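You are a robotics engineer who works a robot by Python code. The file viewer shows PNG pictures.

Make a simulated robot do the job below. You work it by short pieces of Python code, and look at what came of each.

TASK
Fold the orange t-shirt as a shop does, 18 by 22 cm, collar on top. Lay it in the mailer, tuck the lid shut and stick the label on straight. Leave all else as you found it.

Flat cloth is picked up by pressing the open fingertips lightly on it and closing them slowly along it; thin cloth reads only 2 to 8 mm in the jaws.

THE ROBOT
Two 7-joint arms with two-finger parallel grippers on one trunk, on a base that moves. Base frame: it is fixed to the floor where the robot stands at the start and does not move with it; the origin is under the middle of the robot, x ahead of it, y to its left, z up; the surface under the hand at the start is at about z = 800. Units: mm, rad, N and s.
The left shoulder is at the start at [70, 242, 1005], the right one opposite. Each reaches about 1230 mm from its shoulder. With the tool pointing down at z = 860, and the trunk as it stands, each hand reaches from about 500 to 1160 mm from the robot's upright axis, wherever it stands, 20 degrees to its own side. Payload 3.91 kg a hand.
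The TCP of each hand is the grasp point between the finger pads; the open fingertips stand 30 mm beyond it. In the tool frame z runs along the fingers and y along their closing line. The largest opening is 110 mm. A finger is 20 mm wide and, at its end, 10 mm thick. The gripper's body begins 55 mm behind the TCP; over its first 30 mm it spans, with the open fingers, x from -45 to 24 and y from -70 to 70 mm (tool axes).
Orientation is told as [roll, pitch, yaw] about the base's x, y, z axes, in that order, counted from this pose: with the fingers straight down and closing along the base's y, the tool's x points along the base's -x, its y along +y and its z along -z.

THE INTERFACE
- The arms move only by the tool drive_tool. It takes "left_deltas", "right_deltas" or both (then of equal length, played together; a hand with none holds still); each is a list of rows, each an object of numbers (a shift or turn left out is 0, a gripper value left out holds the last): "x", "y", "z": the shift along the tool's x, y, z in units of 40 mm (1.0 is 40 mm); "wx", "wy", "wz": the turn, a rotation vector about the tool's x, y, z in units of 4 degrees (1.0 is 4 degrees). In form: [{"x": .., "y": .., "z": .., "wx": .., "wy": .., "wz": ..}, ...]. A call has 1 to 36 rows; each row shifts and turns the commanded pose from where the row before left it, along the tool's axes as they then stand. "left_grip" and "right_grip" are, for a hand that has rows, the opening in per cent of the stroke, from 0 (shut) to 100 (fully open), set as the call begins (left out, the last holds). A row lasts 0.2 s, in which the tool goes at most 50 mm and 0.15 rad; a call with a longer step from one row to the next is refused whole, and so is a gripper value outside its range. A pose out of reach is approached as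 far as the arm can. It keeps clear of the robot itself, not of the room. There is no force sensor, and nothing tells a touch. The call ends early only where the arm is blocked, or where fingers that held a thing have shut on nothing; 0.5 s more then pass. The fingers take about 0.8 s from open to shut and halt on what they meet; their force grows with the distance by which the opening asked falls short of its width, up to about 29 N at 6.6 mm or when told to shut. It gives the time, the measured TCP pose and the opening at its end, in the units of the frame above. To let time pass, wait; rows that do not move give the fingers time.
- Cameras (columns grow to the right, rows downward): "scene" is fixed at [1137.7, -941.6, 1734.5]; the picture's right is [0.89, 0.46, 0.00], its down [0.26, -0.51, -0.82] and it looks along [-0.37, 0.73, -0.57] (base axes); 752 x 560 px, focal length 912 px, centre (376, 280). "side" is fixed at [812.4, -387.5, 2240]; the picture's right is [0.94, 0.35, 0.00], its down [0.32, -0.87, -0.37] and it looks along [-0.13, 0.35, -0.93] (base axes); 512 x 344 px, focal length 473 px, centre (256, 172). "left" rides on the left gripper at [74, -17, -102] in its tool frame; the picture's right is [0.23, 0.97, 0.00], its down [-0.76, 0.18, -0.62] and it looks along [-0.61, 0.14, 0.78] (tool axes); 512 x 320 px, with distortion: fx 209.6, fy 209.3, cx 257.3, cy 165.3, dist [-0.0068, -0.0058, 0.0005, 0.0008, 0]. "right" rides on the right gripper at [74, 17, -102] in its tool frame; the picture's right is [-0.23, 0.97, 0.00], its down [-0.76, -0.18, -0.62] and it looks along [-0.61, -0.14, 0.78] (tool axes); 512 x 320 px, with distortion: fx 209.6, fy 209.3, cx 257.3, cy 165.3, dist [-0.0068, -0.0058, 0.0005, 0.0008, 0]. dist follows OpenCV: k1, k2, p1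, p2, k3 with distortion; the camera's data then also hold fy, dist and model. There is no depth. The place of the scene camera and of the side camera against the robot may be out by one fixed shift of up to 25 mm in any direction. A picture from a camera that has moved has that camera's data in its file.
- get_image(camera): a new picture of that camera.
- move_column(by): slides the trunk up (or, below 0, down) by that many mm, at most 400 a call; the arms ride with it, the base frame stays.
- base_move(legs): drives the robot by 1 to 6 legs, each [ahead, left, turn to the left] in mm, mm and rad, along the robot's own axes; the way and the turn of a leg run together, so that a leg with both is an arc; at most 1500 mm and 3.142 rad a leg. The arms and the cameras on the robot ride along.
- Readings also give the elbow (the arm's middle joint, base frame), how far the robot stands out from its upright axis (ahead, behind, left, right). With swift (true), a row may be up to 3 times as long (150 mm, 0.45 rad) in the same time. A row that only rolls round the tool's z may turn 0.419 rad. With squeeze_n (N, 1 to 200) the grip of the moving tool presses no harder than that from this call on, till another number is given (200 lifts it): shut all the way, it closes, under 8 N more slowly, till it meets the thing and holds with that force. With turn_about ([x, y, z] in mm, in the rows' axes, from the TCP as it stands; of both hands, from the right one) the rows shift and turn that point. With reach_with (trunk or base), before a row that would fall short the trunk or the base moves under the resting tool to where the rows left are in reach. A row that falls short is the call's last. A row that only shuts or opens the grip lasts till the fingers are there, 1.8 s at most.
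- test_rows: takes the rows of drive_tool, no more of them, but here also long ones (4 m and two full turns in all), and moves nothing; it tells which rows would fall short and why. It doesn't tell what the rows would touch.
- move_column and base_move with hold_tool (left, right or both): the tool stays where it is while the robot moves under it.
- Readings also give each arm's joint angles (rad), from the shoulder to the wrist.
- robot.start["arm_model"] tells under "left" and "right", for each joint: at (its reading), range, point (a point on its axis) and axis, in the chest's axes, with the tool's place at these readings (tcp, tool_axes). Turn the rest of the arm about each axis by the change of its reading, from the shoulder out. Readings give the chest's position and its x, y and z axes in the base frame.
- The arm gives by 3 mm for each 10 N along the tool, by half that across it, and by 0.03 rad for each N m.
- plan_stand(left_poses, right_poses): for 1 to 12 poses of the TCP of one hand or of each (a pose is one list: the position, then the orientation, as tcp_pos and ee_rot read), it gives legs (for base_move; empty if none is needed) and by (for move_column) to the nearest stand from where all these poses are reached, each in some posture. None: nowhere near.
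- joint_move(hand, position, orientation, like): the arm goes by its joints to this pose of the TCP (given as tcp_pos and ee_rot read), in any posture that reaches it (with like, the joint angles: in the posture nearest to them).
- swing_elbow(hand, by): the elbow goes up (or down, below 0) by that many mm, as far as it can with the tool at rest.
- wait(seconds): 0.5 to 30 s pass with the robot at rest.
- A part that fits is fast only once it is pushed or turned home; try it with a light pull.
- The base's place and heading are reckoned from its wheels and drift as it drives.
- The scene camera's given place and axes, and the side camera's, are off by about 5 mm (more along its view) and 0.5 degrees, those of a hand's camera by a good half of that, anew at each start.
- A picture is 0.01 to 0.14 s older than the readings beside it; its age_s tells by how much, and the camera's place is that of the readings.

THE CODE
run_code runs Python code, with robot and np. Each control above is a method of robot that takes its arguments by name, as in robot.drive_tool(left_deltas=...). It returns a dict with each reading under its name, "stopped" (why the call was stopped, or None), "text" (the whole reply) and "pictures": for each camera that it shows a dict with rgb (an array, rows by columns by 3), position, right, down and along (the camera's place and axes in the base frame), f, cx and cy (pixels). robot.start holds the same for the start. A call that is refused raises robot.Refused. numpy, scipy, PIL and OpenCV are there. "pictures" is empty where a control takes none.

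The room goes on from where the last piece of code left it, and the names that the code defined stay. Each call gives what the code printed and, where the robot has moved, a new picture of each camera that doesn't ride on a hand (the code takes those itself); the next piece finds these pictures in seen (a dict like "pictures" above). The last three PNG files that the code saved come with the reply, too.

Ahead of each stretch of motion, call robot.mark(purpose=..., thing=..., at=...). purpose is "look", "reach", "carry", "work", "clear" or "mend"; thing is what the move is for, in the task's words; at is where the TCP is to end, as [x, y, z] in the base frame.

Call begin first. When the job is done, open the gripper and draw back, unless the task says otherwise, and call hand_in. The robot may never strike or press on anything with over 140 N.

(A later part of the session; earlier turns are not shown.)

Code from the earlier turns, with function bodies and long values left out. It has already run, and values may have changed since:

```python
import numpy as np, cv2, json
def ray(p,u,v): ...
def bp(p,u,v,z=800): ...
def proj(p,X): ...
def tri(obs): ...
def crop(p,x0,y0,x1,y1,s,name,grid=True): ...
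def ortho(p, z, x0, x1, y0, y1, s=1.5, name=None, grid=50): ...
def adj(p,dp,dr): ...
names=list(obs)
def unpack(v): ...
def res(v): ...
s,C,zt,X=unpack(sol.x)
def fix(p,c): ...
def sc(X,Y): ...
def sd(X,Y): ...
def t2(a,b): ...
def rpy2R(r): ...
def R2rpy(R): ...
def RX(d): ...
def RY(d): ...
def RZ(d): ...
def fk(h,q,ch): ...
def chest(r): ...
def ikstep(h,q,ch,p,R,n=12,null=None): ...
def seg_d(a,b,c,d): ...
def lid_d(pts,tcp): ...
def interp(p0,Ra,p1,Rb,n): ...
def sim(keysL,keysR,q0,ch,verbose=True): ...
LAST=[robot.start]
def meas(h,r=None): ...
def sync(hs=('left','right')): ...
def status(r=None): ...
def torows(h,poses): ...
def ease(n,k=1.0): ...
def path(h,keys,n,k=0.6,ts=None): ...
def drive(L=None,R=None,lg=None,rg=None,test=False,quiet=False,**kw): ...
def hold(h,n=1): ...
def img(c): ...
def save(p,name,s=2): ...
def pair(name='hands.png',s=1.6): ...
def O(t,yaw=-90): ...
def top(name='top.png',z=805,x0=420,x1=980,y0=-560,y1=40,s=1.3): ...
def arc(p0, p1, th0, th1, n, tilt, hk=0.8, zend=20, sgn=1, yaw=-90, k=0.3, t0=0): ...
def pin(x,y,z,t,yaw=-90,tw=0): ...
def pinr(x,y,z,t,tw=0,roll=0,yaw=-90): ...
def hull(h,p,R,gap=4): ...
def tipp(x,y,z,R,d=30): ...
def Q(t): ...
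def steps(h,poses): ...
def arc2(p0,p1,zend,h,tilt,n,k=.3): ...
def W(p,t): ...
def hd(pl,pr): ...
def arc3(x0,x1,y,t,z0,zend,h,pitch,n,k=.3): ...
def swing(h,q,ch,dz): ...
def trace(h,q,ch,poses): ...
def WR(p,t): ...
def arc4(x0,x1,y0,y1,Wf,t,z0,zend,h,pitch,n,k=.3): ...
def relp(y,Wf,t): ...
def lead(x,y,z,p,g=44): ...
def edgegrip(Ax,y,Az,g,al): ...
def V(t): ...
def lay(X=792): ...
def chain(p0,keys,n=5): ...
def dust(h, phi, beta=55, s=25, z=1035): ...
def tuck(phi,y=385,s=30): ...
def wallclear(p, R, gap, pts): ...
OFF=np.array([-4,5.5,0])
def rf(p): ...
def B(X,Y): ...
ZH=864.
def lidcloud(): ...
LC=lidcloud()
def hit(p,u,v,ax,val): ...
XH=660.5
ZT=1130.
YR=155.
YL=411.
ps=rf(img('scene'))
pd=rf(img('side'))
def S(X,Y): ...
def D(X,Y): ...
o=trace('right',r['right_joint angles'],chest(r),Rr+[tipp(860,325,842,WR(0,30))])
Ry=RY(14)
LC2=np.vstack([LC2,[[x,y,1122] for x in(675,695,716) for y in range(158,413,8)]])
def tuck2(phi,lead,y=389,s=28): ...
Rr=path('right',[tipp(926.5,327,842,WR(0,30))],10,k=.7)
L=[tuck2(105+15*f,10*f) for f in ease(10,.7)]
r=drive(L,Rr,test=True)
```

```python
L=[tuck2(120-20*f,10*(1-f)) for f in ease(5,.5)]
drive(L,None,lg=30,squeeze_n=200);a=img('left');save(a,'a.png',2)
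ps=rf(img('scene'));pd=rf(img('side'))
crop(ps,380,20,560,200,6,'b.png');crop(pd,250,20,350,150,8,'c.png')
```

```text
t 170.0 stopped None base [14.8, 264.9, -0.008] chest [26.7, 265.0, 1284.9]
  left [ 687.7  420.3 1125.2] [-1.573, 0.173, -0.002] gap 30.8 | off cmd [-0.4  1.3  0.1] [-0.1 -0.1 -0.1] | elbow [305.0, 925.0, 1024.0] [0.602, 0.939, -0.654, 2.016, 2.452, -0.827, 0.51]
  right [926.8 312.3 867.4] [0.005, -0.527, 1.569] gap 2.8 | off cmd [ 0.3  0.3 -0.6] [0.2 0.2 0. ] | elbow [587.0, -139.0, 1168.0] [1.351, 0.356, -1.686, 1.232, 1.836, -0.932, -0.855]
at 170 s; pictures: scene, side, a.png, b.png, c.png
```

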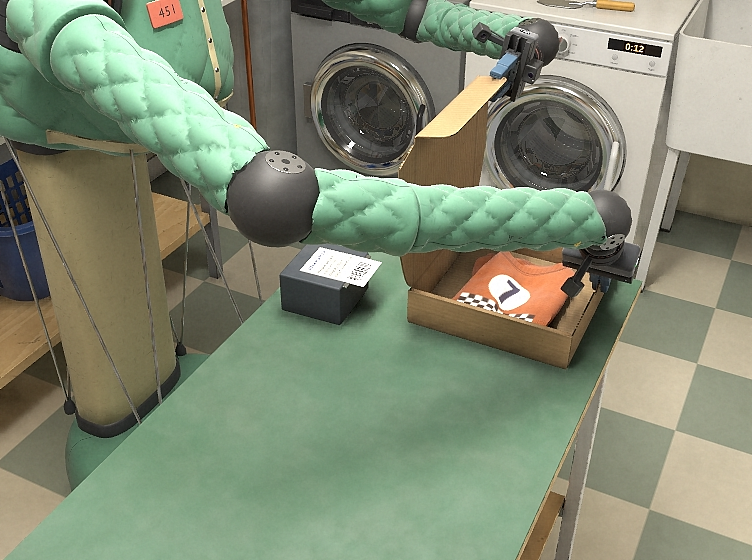

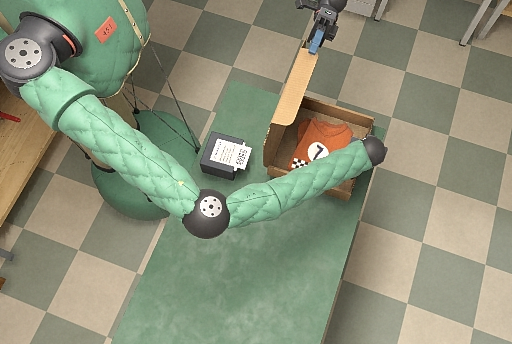

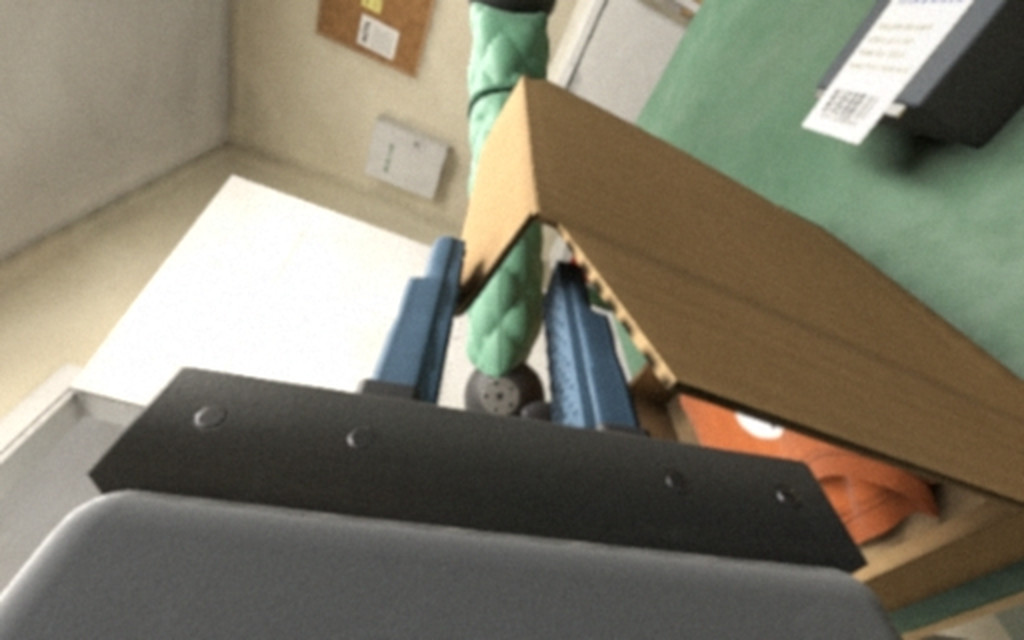

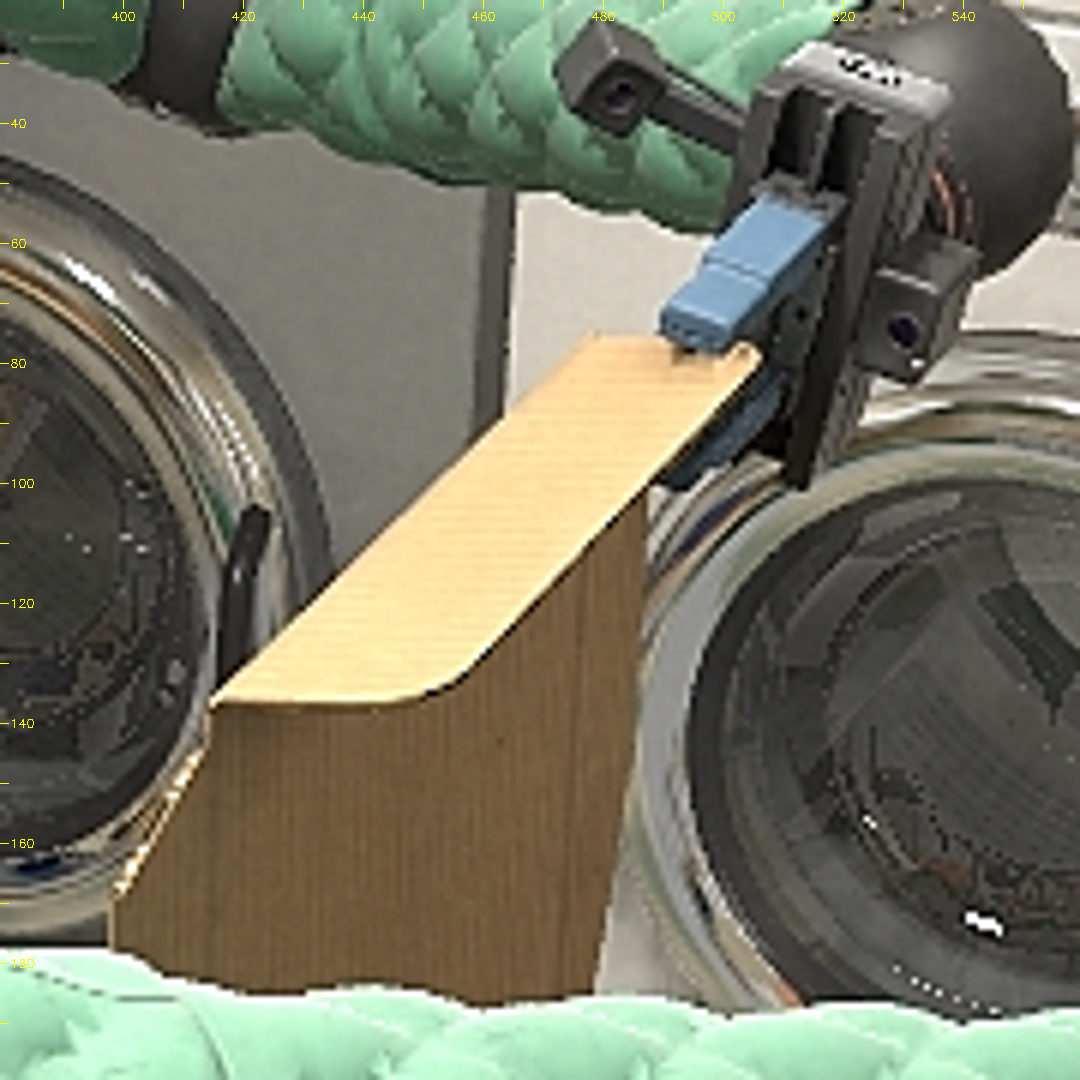

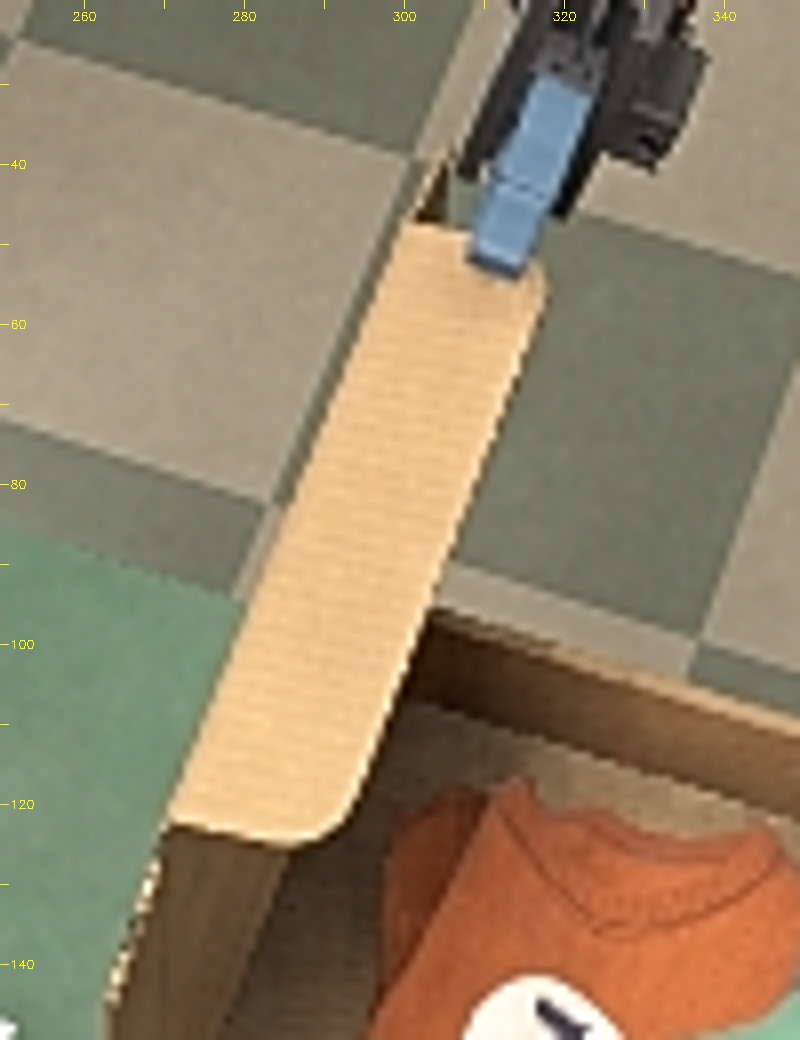

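```python
robot.mark(purpose='clear',thing='mailer lid',at=tuck2(85,0,y=490)[0].tolist())
L=path('left',[tuck2(88,0,y=402),tuck2(84,0,y=440),tuck2(72,0,y=490)],8,k=.3,ts=[2,4.5,8])
LC3=np.vstack([LC[LC[:,2]<1131]+[-2,0,0]])
print([round(wallclear(*q,31,LC3)) for q in L],steps('left',L))
drive(L,None,quiet=True)
XH=658.
L=path('left',[tipp(675,510,1115,RY(35)@W(0,-75)),dust('left',0,s=88,z=1072)],18,k=.5)
Rr=path('right',[tipp(927,318,862,WR(0,30)),tipp(925,292,905,WR(0,30)),tipp(850,150,980,WR(0,40)),tipp(735,58,1045,WR(0,52)),dust('right',0,s=88,z=1072)],18,k=.25,ts=[3,5,10,15,18])
print(steps('left',L),steps('right',Rr),min(wallclear(*q,31,LC3) for q in L),min(wallclear(*q,31,LC3) for q in Rr))
r=drive(L,Rr,test=True)
if 'every row' in r['text'] and max(steps('left',L),steps('right',Rr))<=1:
    robot.mark(purpose='reach',thing='mailer lid',at=dust('right',0)[0].tolist())
    drive(L,Rr,rg=30,squeeze_n=200);a,b=pair(s=1.8)
    ps=rf(img('scene'));pd=rf(img('side'))
    crop(ps,370,20,640,380,3,'b.png');crop(pd,240,20,390,210,6,'c.png')
```

```text
[11, 20, 22, 23, 24, 27, 31, 37] 0.68
0.64 0.91 26.264933916709087 28.264884507017715
every row is in reach
t 177.5 stopped None base [14.8, 264.9, -0.008] chest [23.2, 262.0, 1283.4]
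  left [ 656.9  522.9 1090.4] [-0.009, -0.962, -1.566] gap 30.4 | off cmd [-1.1 -0.7  1.2] [-0.1  0.3 -0.1] | elbow [265.0, 949.0, 1032.0] [0.494, 0.998, -0.384, 2.072, 1.915, -1.297, -0.845]
  right [ 658.3   41.3 1088.8] [0.0, -0.958, 1.567] gap 29.8 | off cmd [ 0.3 -1.1 -0.4] [-0.1  0.  -0.2] | elbow [302.0, -473.0, 1230.0] [1.311, 1.199, -1.431, 2.087, 2.196, -0.853, -1.005]
at 177 s; pictures: scene, side, hands.png, b.png, c.png
```

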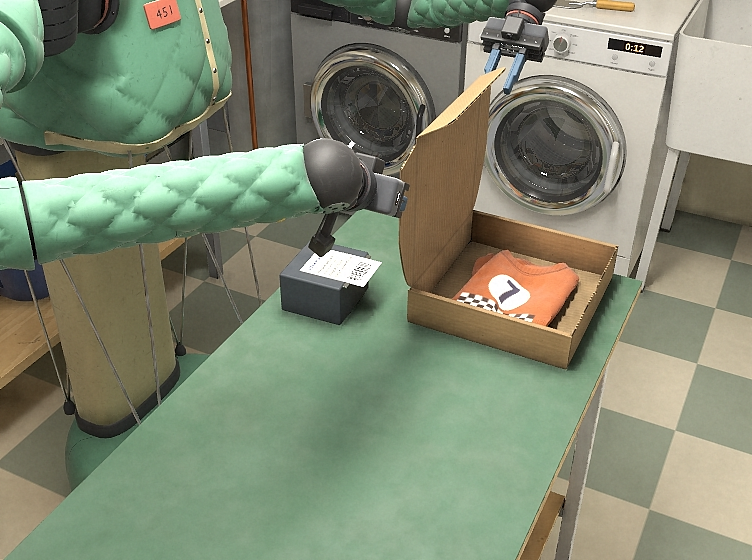

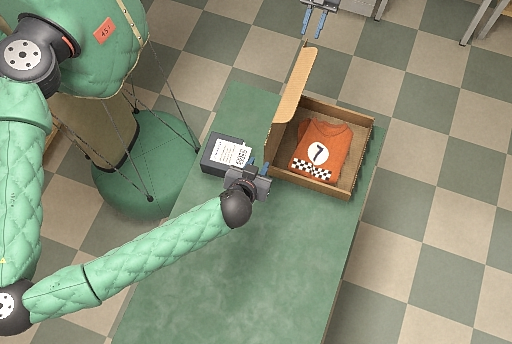

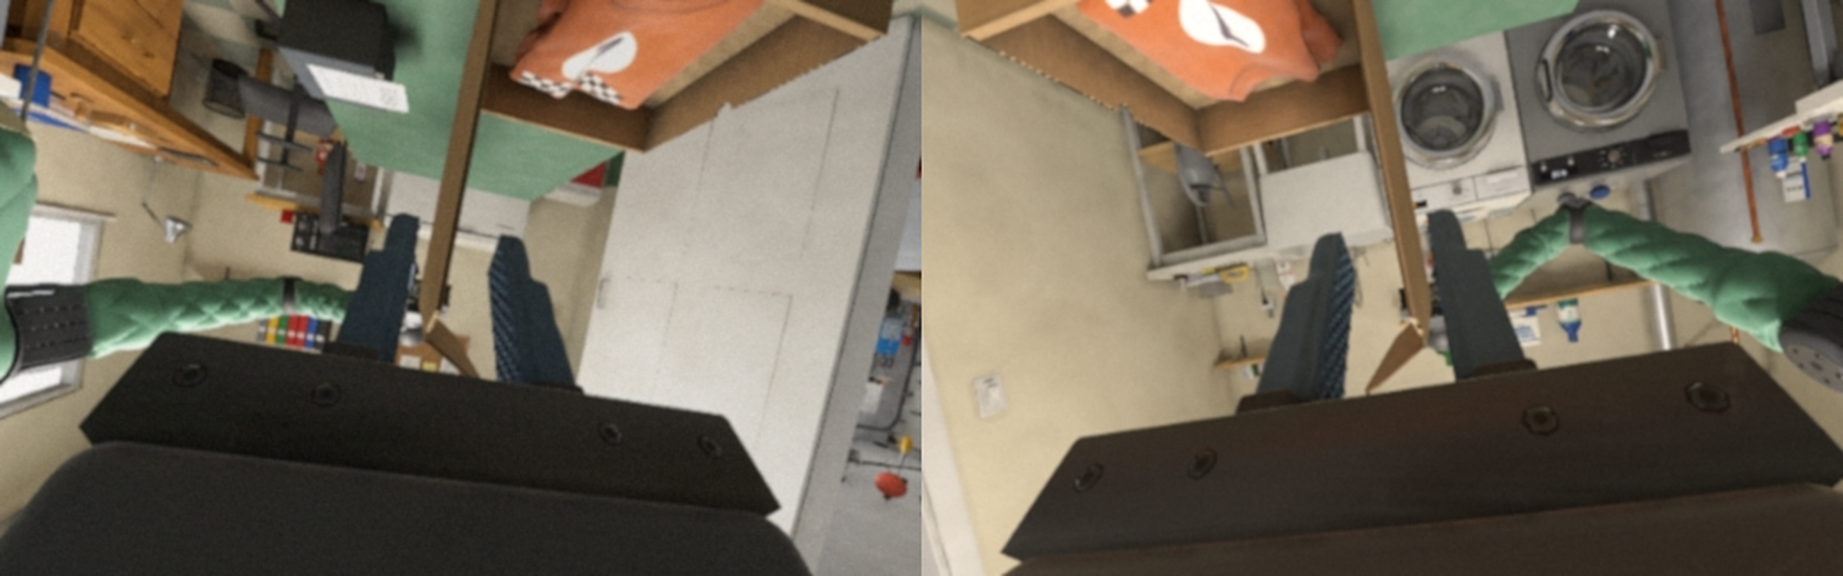

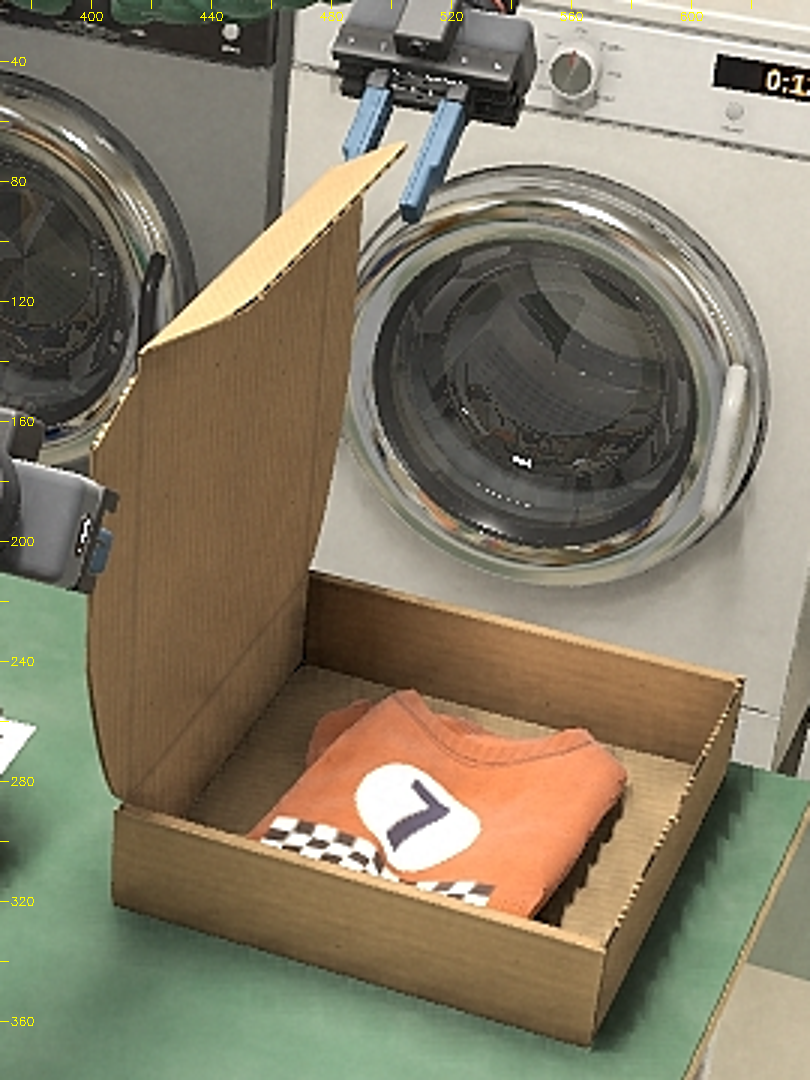

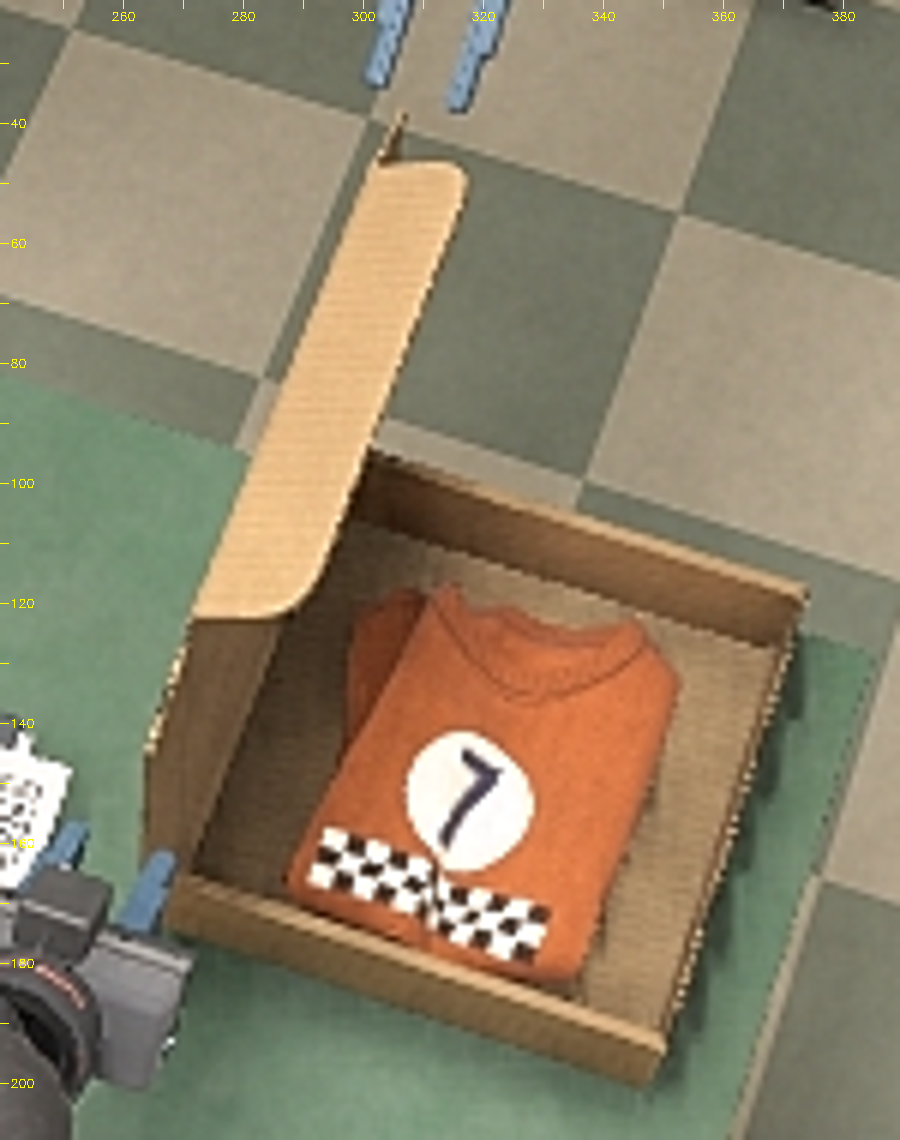

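```python
status()
s=img('scene'); sd=img('side'); a=img('left'); b=img('right')
from PIL import Image
Image.fromarray(s['rgb']).resize((1504,1120),Image.LANCZOS).save('s.png')
Image.fromarray(sd['rgb']).resize((1024,688),Image.LANCZOS).save('sd.png')
Image.fromarray(np.vstack([a['rgb'],b['rgb']])).resize((1024,1280),Image.LANCZOS).save('ab.png')
```

```text
t 177.5 stopped None base [14.8, 264.9, -0.008] chest [23.2, 262.0, 1283.4]
  left [ 656.9  522.9 1090.4] [-0.009, -0.962, -1.566] gap 30.4 | off cmd [-1.1 -0.7  1.2] [-0.1  0.3 -0.1] | elbow [265.0, 949.0, 1032.0] [0.494, 0.998, -0.384, 2.072, 1.915, -1.297, -0.845]
  right [ 658.3   41.3 1088.8] [0.0, -0.958, 1.567] gap 29.8 | off cmd [ 0.3 -1.1 -0.4] [-0.1  0.  -0.2] | elbow [302.0, -473.0, 1230.0] [1.311, 1.199, -1.431, 2.087, 2.196, -0.853, -1.005]
at 177 s; pictures: s.png, sd.png, ab.png
```

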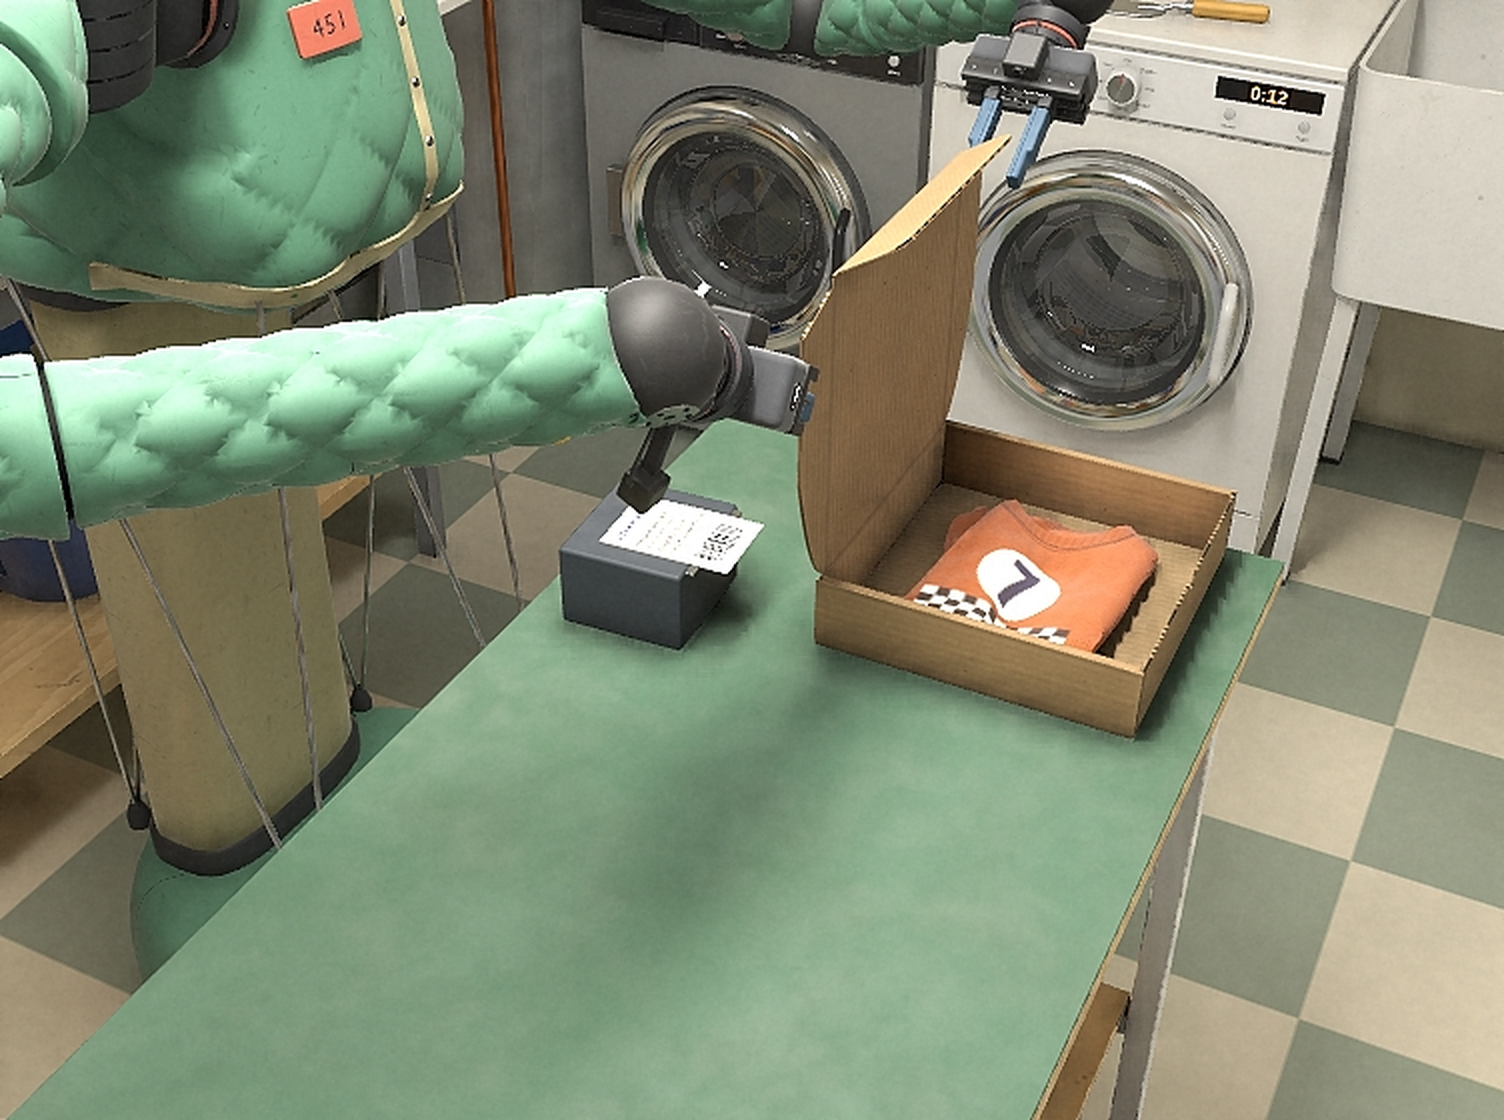

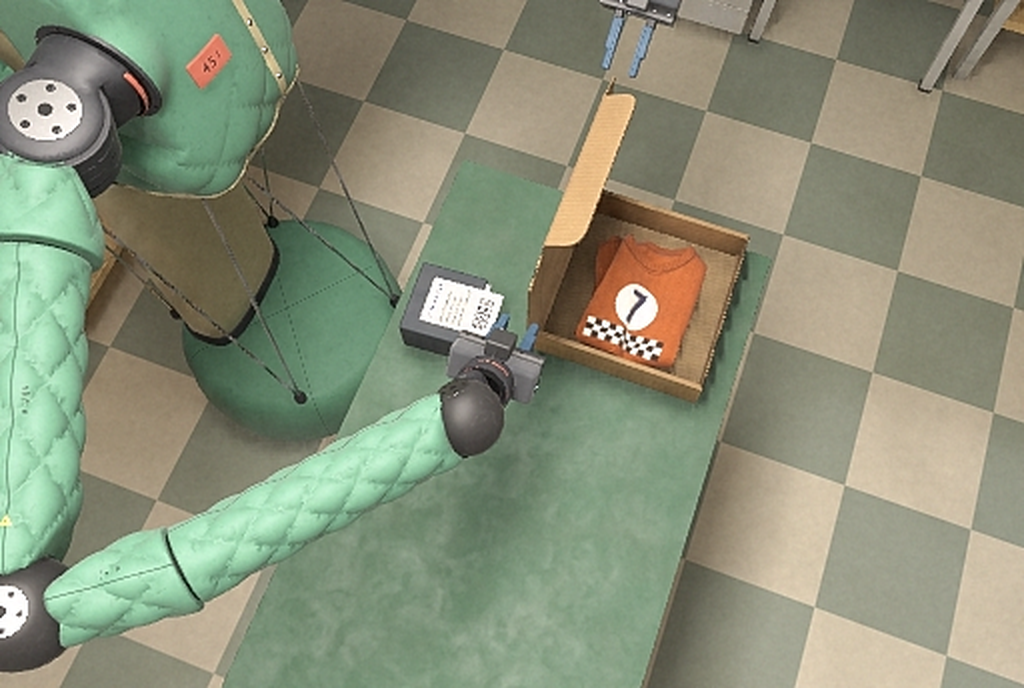

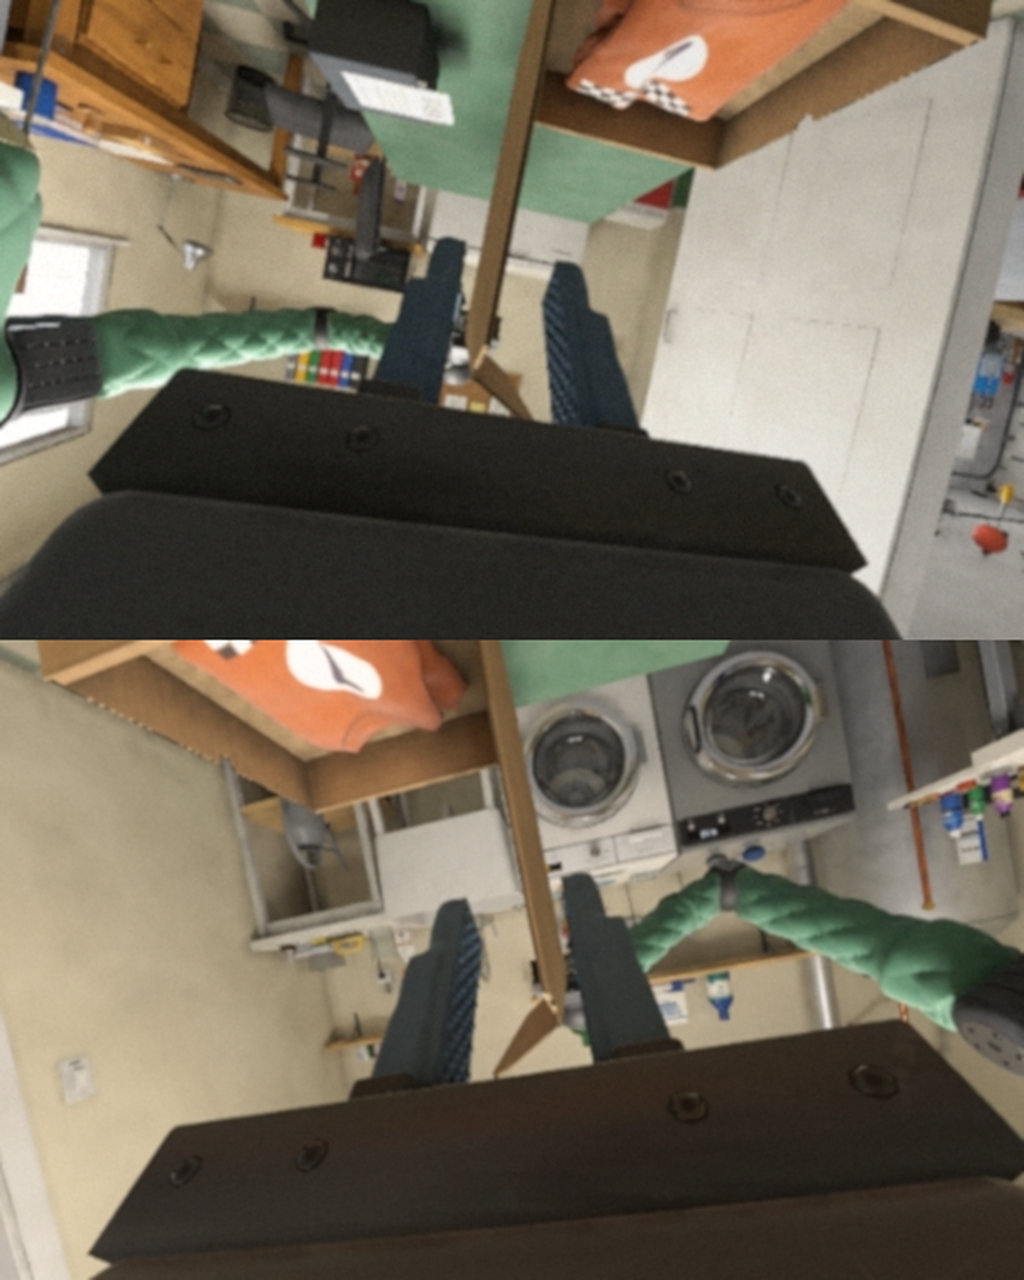

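```python
def lidpt(u,y,th,n=0):
    # point at u along lid from hinge, n toward the inside (normal), lid angle th from closed
    t=np.radians(th);e=np.array([np.cos(t),0,np.sin(t)]);nn=np.array([np.sin(t),0,-np.cos(t)])
    return np.array([XH,y,ZH])+u*e+n*nn
def model(th=90,pl=0,pr=0,psi=60,d=(0,0,0)):
    Ls=[]
    Ls.append([lidpt(0,YR,th),lidpt(266,YR,th),lidpt(266,YL,th),lidpt(0,YL,th),lidpt(0,YR,th)])
    for Y,sg,ph in((YR,-1,pr),(YL,1,pl)):
        c,s_=np.cos(np.radians(ph)),np.sin(np.radians(ph))
        Ls.append([lidpt(u,Y+sg*w*c,th,w*s_) for u,w in((5,0),(50,35),(110,55),(241,55),(259,0))])
    c,s_=np.cos(np.radians(psi)),np.sin(np.radians(psi))
    Ls.append([lidpt(266+w*c,y,th,w*s_) for y,w in((YR,0),(YR,45),(YR+12,58),(YL-12,58),(YL,45),(YL,0))])
    for z in(801,866): Ls.append([[658,141,z],[928,141,z],[928,426,z],[658,426,z],[658,141,z]])
    return [np.array(l,float)+np.array(d) for l in Ls]
def overlay(p,Ls,box,s,name):
    x0,y0,x1,y1=box
    im=np.array(Image.fromarray(p['rgb'][y0:y1,x0:x1]).resize((int((x1-x0)*s),int((y1-y0)*s)),Image.BICUBIC))
    for l in Ls:
        pts=np.vstack([np.linspace(a_,b_,12) for a_,b_ in zip(l,l[1:])])
        dep=(pts-p['position'])@p['along']
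        uv=(proj(p,pts)-[x0,y0]+0.5)*s
        for q_,dd in zip(uv,dep):
            if dd>5: cv2.circle(im,(int(round(q_[0])),int(round(q_[1]))),1,(0,255,255),-1)
    if name: Image.fromarray(im).save(name)
    return im
M=model()
overlay(rf(s),M,(370,50,650,390),3.5,'o1.png')
overlay(rf(sd),M,(240,20,400,215),6,'o2.png')
Image.fromarray(np.vstack([overlay(a,M,(120,0,512,240),3,None),overlay(b,M,(0,0,392,240),3,None)])).save('o3.png')
r=LAST[0];ch=chest(r)
print(robot.start['arm_model']['left'])
for beta in(55,45):
  for h in('left','right'):
    q=np.array(r[h+'_joint angles'])
    P=path(h,[dust(h,0,beta=beta)],4)+[dust(h,p,beta=beta) for p in range(5,141,5)]
    T=trace(h,q,ch,P)
    print(beta,h)
    for i in range(3,len(P),4): print('  ',(i-3)*5,T[i][0].round(2),np.round(T[i][1],1),T[i][2].round(),round(T[i][3]))
  print([(p,round(hd(dust('left',p,beta=beta),dust('right',p,beta=beta)))) for p in(90,100,105,110,115,120)])
```

```text
{'at': [1.9511, 0.9437, -1.57481, 2.13646, 1.9169, -1.70292, 1.21527], 'range': [[-1.15192, 2.96706], [-0.40143, 2.56563], [-2.56563, 2.56563], [0.03491, 2.51327], [-2.86234, 2.86234], [-2.00713, 2.00713], [-3.00197, 3.00197]], 'point': [[61.3, 156.5, 1.2], [61.3, 243.1, 1.1], [149.4, 374.5, 37.2], [382.8, 659.3, 132.5], [469.5, 524.6, 167.4], [585.9, 209.1, 214.1], [586.8, 209.1, 159.1]], 'axis': [[0.0, -1.0, 0.0006], [-0.3792, 0.0005, 0.9253], [-0.5429, -0.8099, -0.2221], [0.3763, 0.0018, -0.9265], [-0.3428, 0.9293, -0.1374], [-0.9374, -0.348, -0.0152], [-0.0163, 0.0, 0.9999]], 'slides': [False, False, False, False, False, False, False], 'tcp': [589.0, 209.1, 24.1], 'tool_axes': [[-0.9999, 0.0, -0.0163], [0.0001, 1.0, 0.0], [0.0163, 0.0, -0.9999]]}
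55 left
   0 [ 0.51  0.9  -0.49  2.07  1.78 -1.25 -0.8 ] 0.0 [292. 915. 995.] 38
   20 [ 0.64  0.81 -0.56  1.91  1.94 -1.53 -1.06] 0.0 [346. 880. 991.] 45
   40 [ 0.75  0.71 -0.64  1.77  2.02 -1.8  -1.27] 0.0 [402. 838. 996.] 62
   60 [ 0.89  0.65 -0.8   1.65  2.08 -2.01 -1.48] 2.6 [ 454.  806. 1023.] 82
   80 [ 1.22  0.67 -1.3   1.58  2.22 -2.01 -1.84] 7.2 [ 513.  807. 1142.] 93
   100 [ 1.53  0.58 -1.75  1.56  2.27 -2.01 -2.22] 6.3 [ 562.  765. 1260.] 92
   120 [ 1.72  0.45 -2.02  1.58  2.22 -2.01 -2.56] 2.4 [ 588.  703. 1343.] 81
   140 [ 1.8   0.35 -2.12  1.66  2.07 -2.01 -2.81] 0.4 [ 597.  658. 1384.] 60
55 right
   0 [ 1.29  1.09 -1.49  2.08  2.1  -0.76 -0.93] 0.0 [ 353. -444. 1208.] 38
   20 [ 1.27  0.98 -1.43  1.92  2.28 -1.08 -1.26] 0.0 [ 397. -412. 1192.] 45
   40 [ 1.29  0.85 -1.43  1.77  2.34 -1.39 -1.49] 0.0 [ 449. -368. 1185.] 62
   60 [ 1.32  0.72 -1.45  1.64  2.34 -1.67 -1.68] 0.0 [ 497. -315. 1184.] 81
   80 [ 1.35  0.6  -1.48  1.55  2.29 -1.92 -1.88] 0.0 [ 536. -261. 1187.] 92
   100 [ 1.51  0.5  -1.71  1.52  2.28 -2.01 -2.18] 5.8 [ 572. -209. 1249.] 92
   120 [ 1.7   0.36 -1.99  1.54  2.24 -2.01 -2.53] 2.6 [ 596. -145. 1336.] 81
   140 [ 1.79  0.27 -2.11  1.61  2.11 -2.01 -2.8 ] 0.5 [ 603.  -96. 1382.] 60
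[(90, 132), (100, 81), (105, 57), (110, 23), (115, 0), (120, 0)]
45 left
   0 [ 0.61  0.9  -0.57  2.09  1.67 -1.35 -0.69] 0.0 [ 318.  915. 1016.] 28
   20 [ 0.71  0.82 -0.62  1.95  1.82 -1.57 -1.  ] 0.0 [ 363.  884. 1014.] 36
   40 [ 0.81  0.74 -0.69  1.83  1.9  -1.8  -1.25] 0.0 [ 411.  847. 1017.] 54
   60 [ 0.9   0.66 -0.8   1.72  1.94 -2.01 -1.49] 0.7 [ 455.  811. 1031.] 73
   80 [ 1.18  0.68 -1.19  1.66  2.04 -2.01 -1.82] 3.8 [ 504.  812. 1127.] 83
   100 [ 1.43  0.62 -1.55  1.64  2.08 -2.01 -2.16] 3.5 [ 545.  786. 1220.] 83
   120 [ 1.6   0.54 -1.79  1.66  2.04 -2.01 -2.48] 1.6 [ 572.  747. 1291.] 73
   140 [ 1.7   0.47 -1.91  1.73  1.93 -2.01 -2.75] 0.4 [ 584.  713. 1334.] 54
45 right
   0 [ 1.38  1.05 -1.54  2.1   1.92 -0.86 -0.74] 0.0 [ 373. -435. 1230.] 28
   20 [ 1.36  0.97 -1.5   1.95  2.12 -1.11 -1.13] 0.0 [ 410. -407. 1218.] 36
   40 [ 1.37  0.86 -1.49  1.82  2.2  -1.37 -1.41] 0.0 [ 454. -368. 1212.] 54
   60 [ 1.39  0.74 -1.5   1.71  2.21 -1.61 -1.66] 0.0 [ 497. -322. 1211.] 73
   80 [ 1.41  0.63 -1.52  1.63  2.18 -1.83 -1.89] 0.0 [ 533. -274. 1214.] 83
   100 [ 1.43  0.54 -1.55  1.6   2.09 -2.   -2.13] 0.0 [ 559. -230. 1218.] 83
   120 [ 1.59  0.45 -1.77  1.62  2.06 -2.01 -2.44] 1.6 [ 583. -188. 1285.] 73
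   140 [ 1.68  0.38 -1.89  1.68  1.95 -2.01 -2.73] 0.4 [ 594. -152. 1331.] 54
[(90, 132), (100, 85), (105, 63), (110, 40), (115, 5), (120, 0)]
at 177 s; pictures: o1.png, o2.png, o3.png
```

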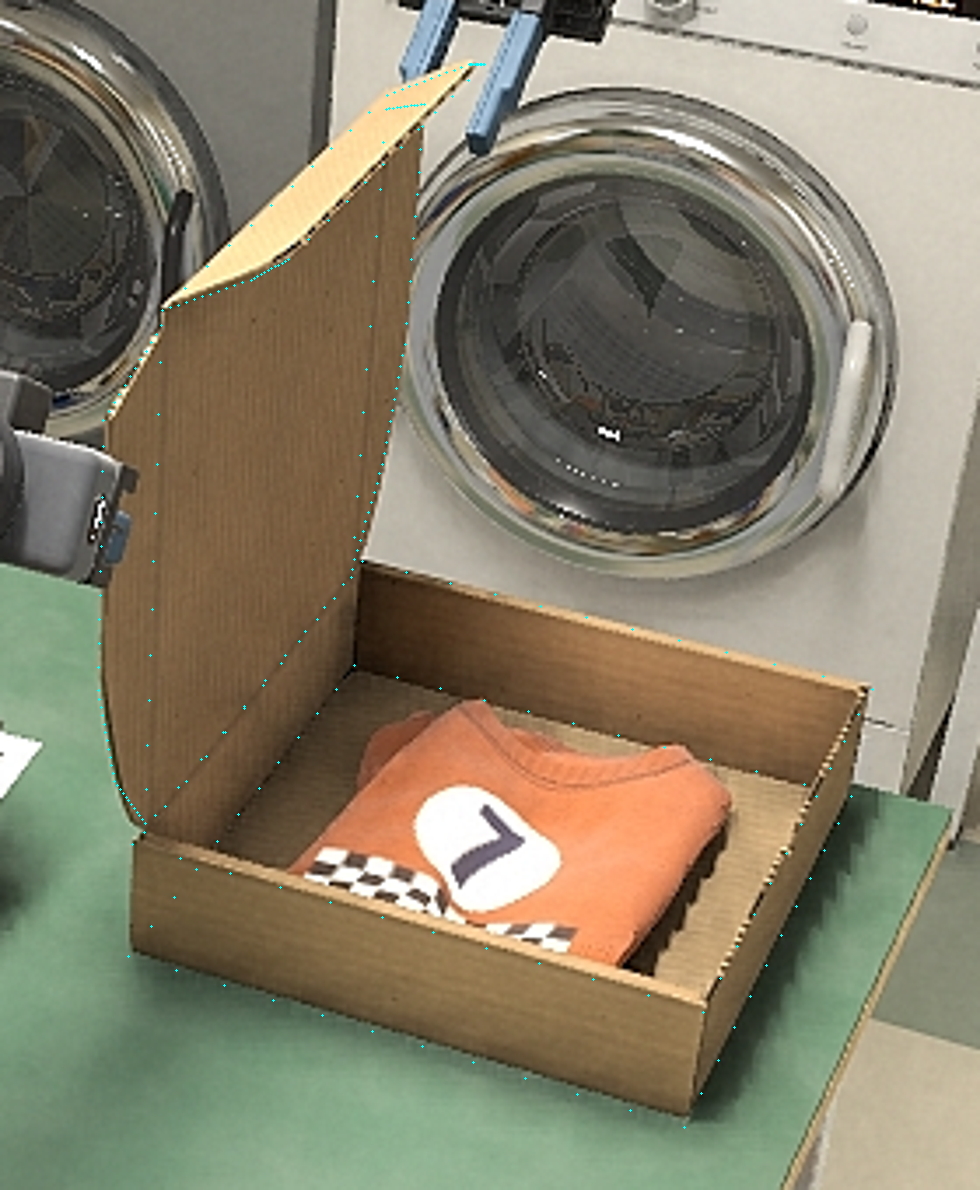

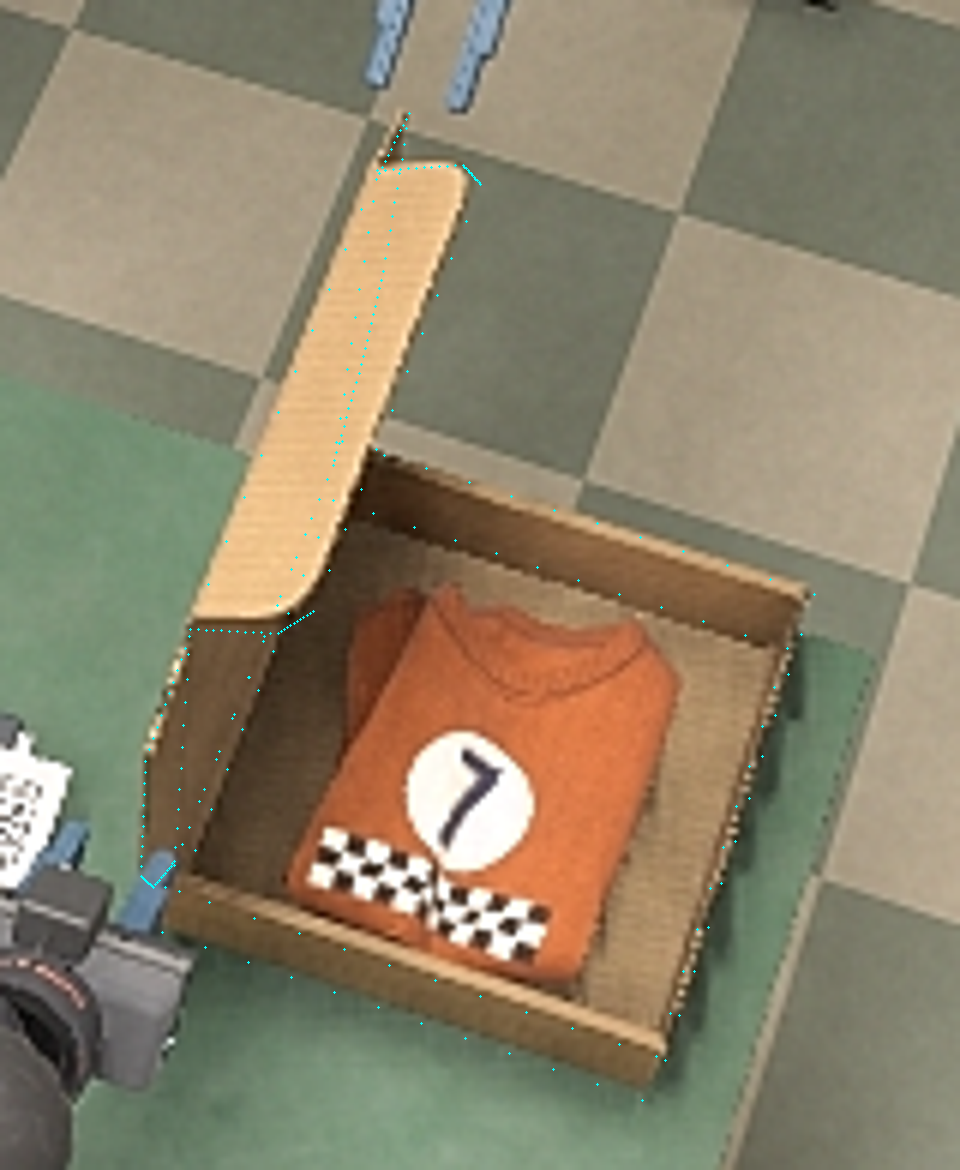

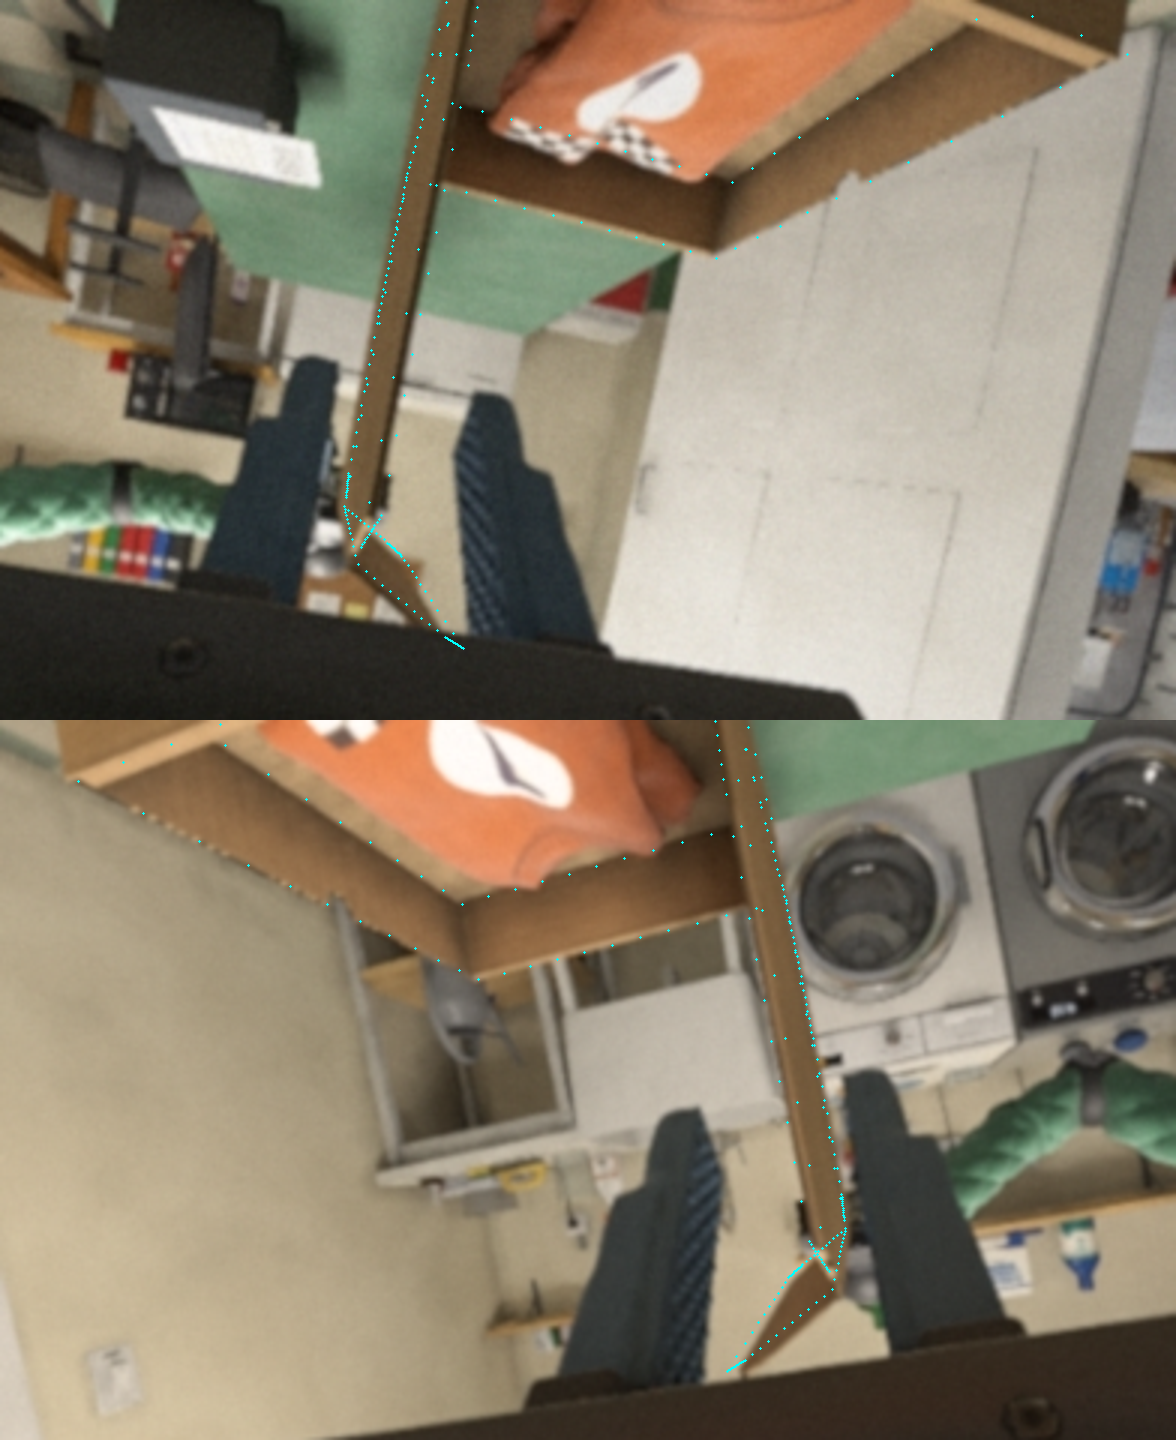

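```python
YR=157.;YL=413.
BETA=48;ZD=1037
D=lambda h,phi,s=25,z=None,beta=None: dust(h,phi,beta=beta or BETA,s=s,z=z or ZD)
def arc(h,p0,p1,n,k=0.6): return [D(h,p0+(p1-p0)*u) for u in ease(n,k)]
PL=path('left',[D('left',0)],5);PR=path('right',[D('right',0)],5)
for pm in(108,):
    L=PL+arc('left',0,pm,22);Rr=PR+arc('right',0,pm,22)
    print(steps('left',L),steps('right',Rr))
    drive(L,Rr,test=True)
    print([(p,round(hd(D('left',p),D('right',p)))) for p in(100,105,108,110)])
# clearance of the hand body to flap top / tuck flap
def dense(Ls,n=25): return np.vstack([np.linspace(a_,b_,n) for l in Ls for a_,b_ in zip(l,l[1:])])
def bodyclear(p,R,pts):
    Lp=(pts-p)@R;d=[]
    for lo,hi in(((-24,-62,-112),(24,62,-55)),((-47,-24,-115),(-24,24,-58)),((54,-40,-130),(96,40,-90)),((-43,-43,-235),(43,43,-112))):
        d.append(np.linalg.norm(np.maximum(0,np.maximum(np.array(lo)-Lp,Lp-np.array(hi))),axis=1).min())
    return np.round(d)
for p in(0,30,60,90,108):
    print(p,bodyclear(*D('right',p),dense(model(90,p,p,60))))
```

```text
0.74 0.74
every row is in reach
[(100, 83), (105, 61), (108, 48), (110, 34)]
0 [18. 20. 95. 74.]
30 [18. 20. 95. 74.]
60 [18. 20. 95. 64.]
90 [18. 20. 95. 52.]
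108 [18. 20. 95. 34.]
at 177 s; pictures: scene, side
```

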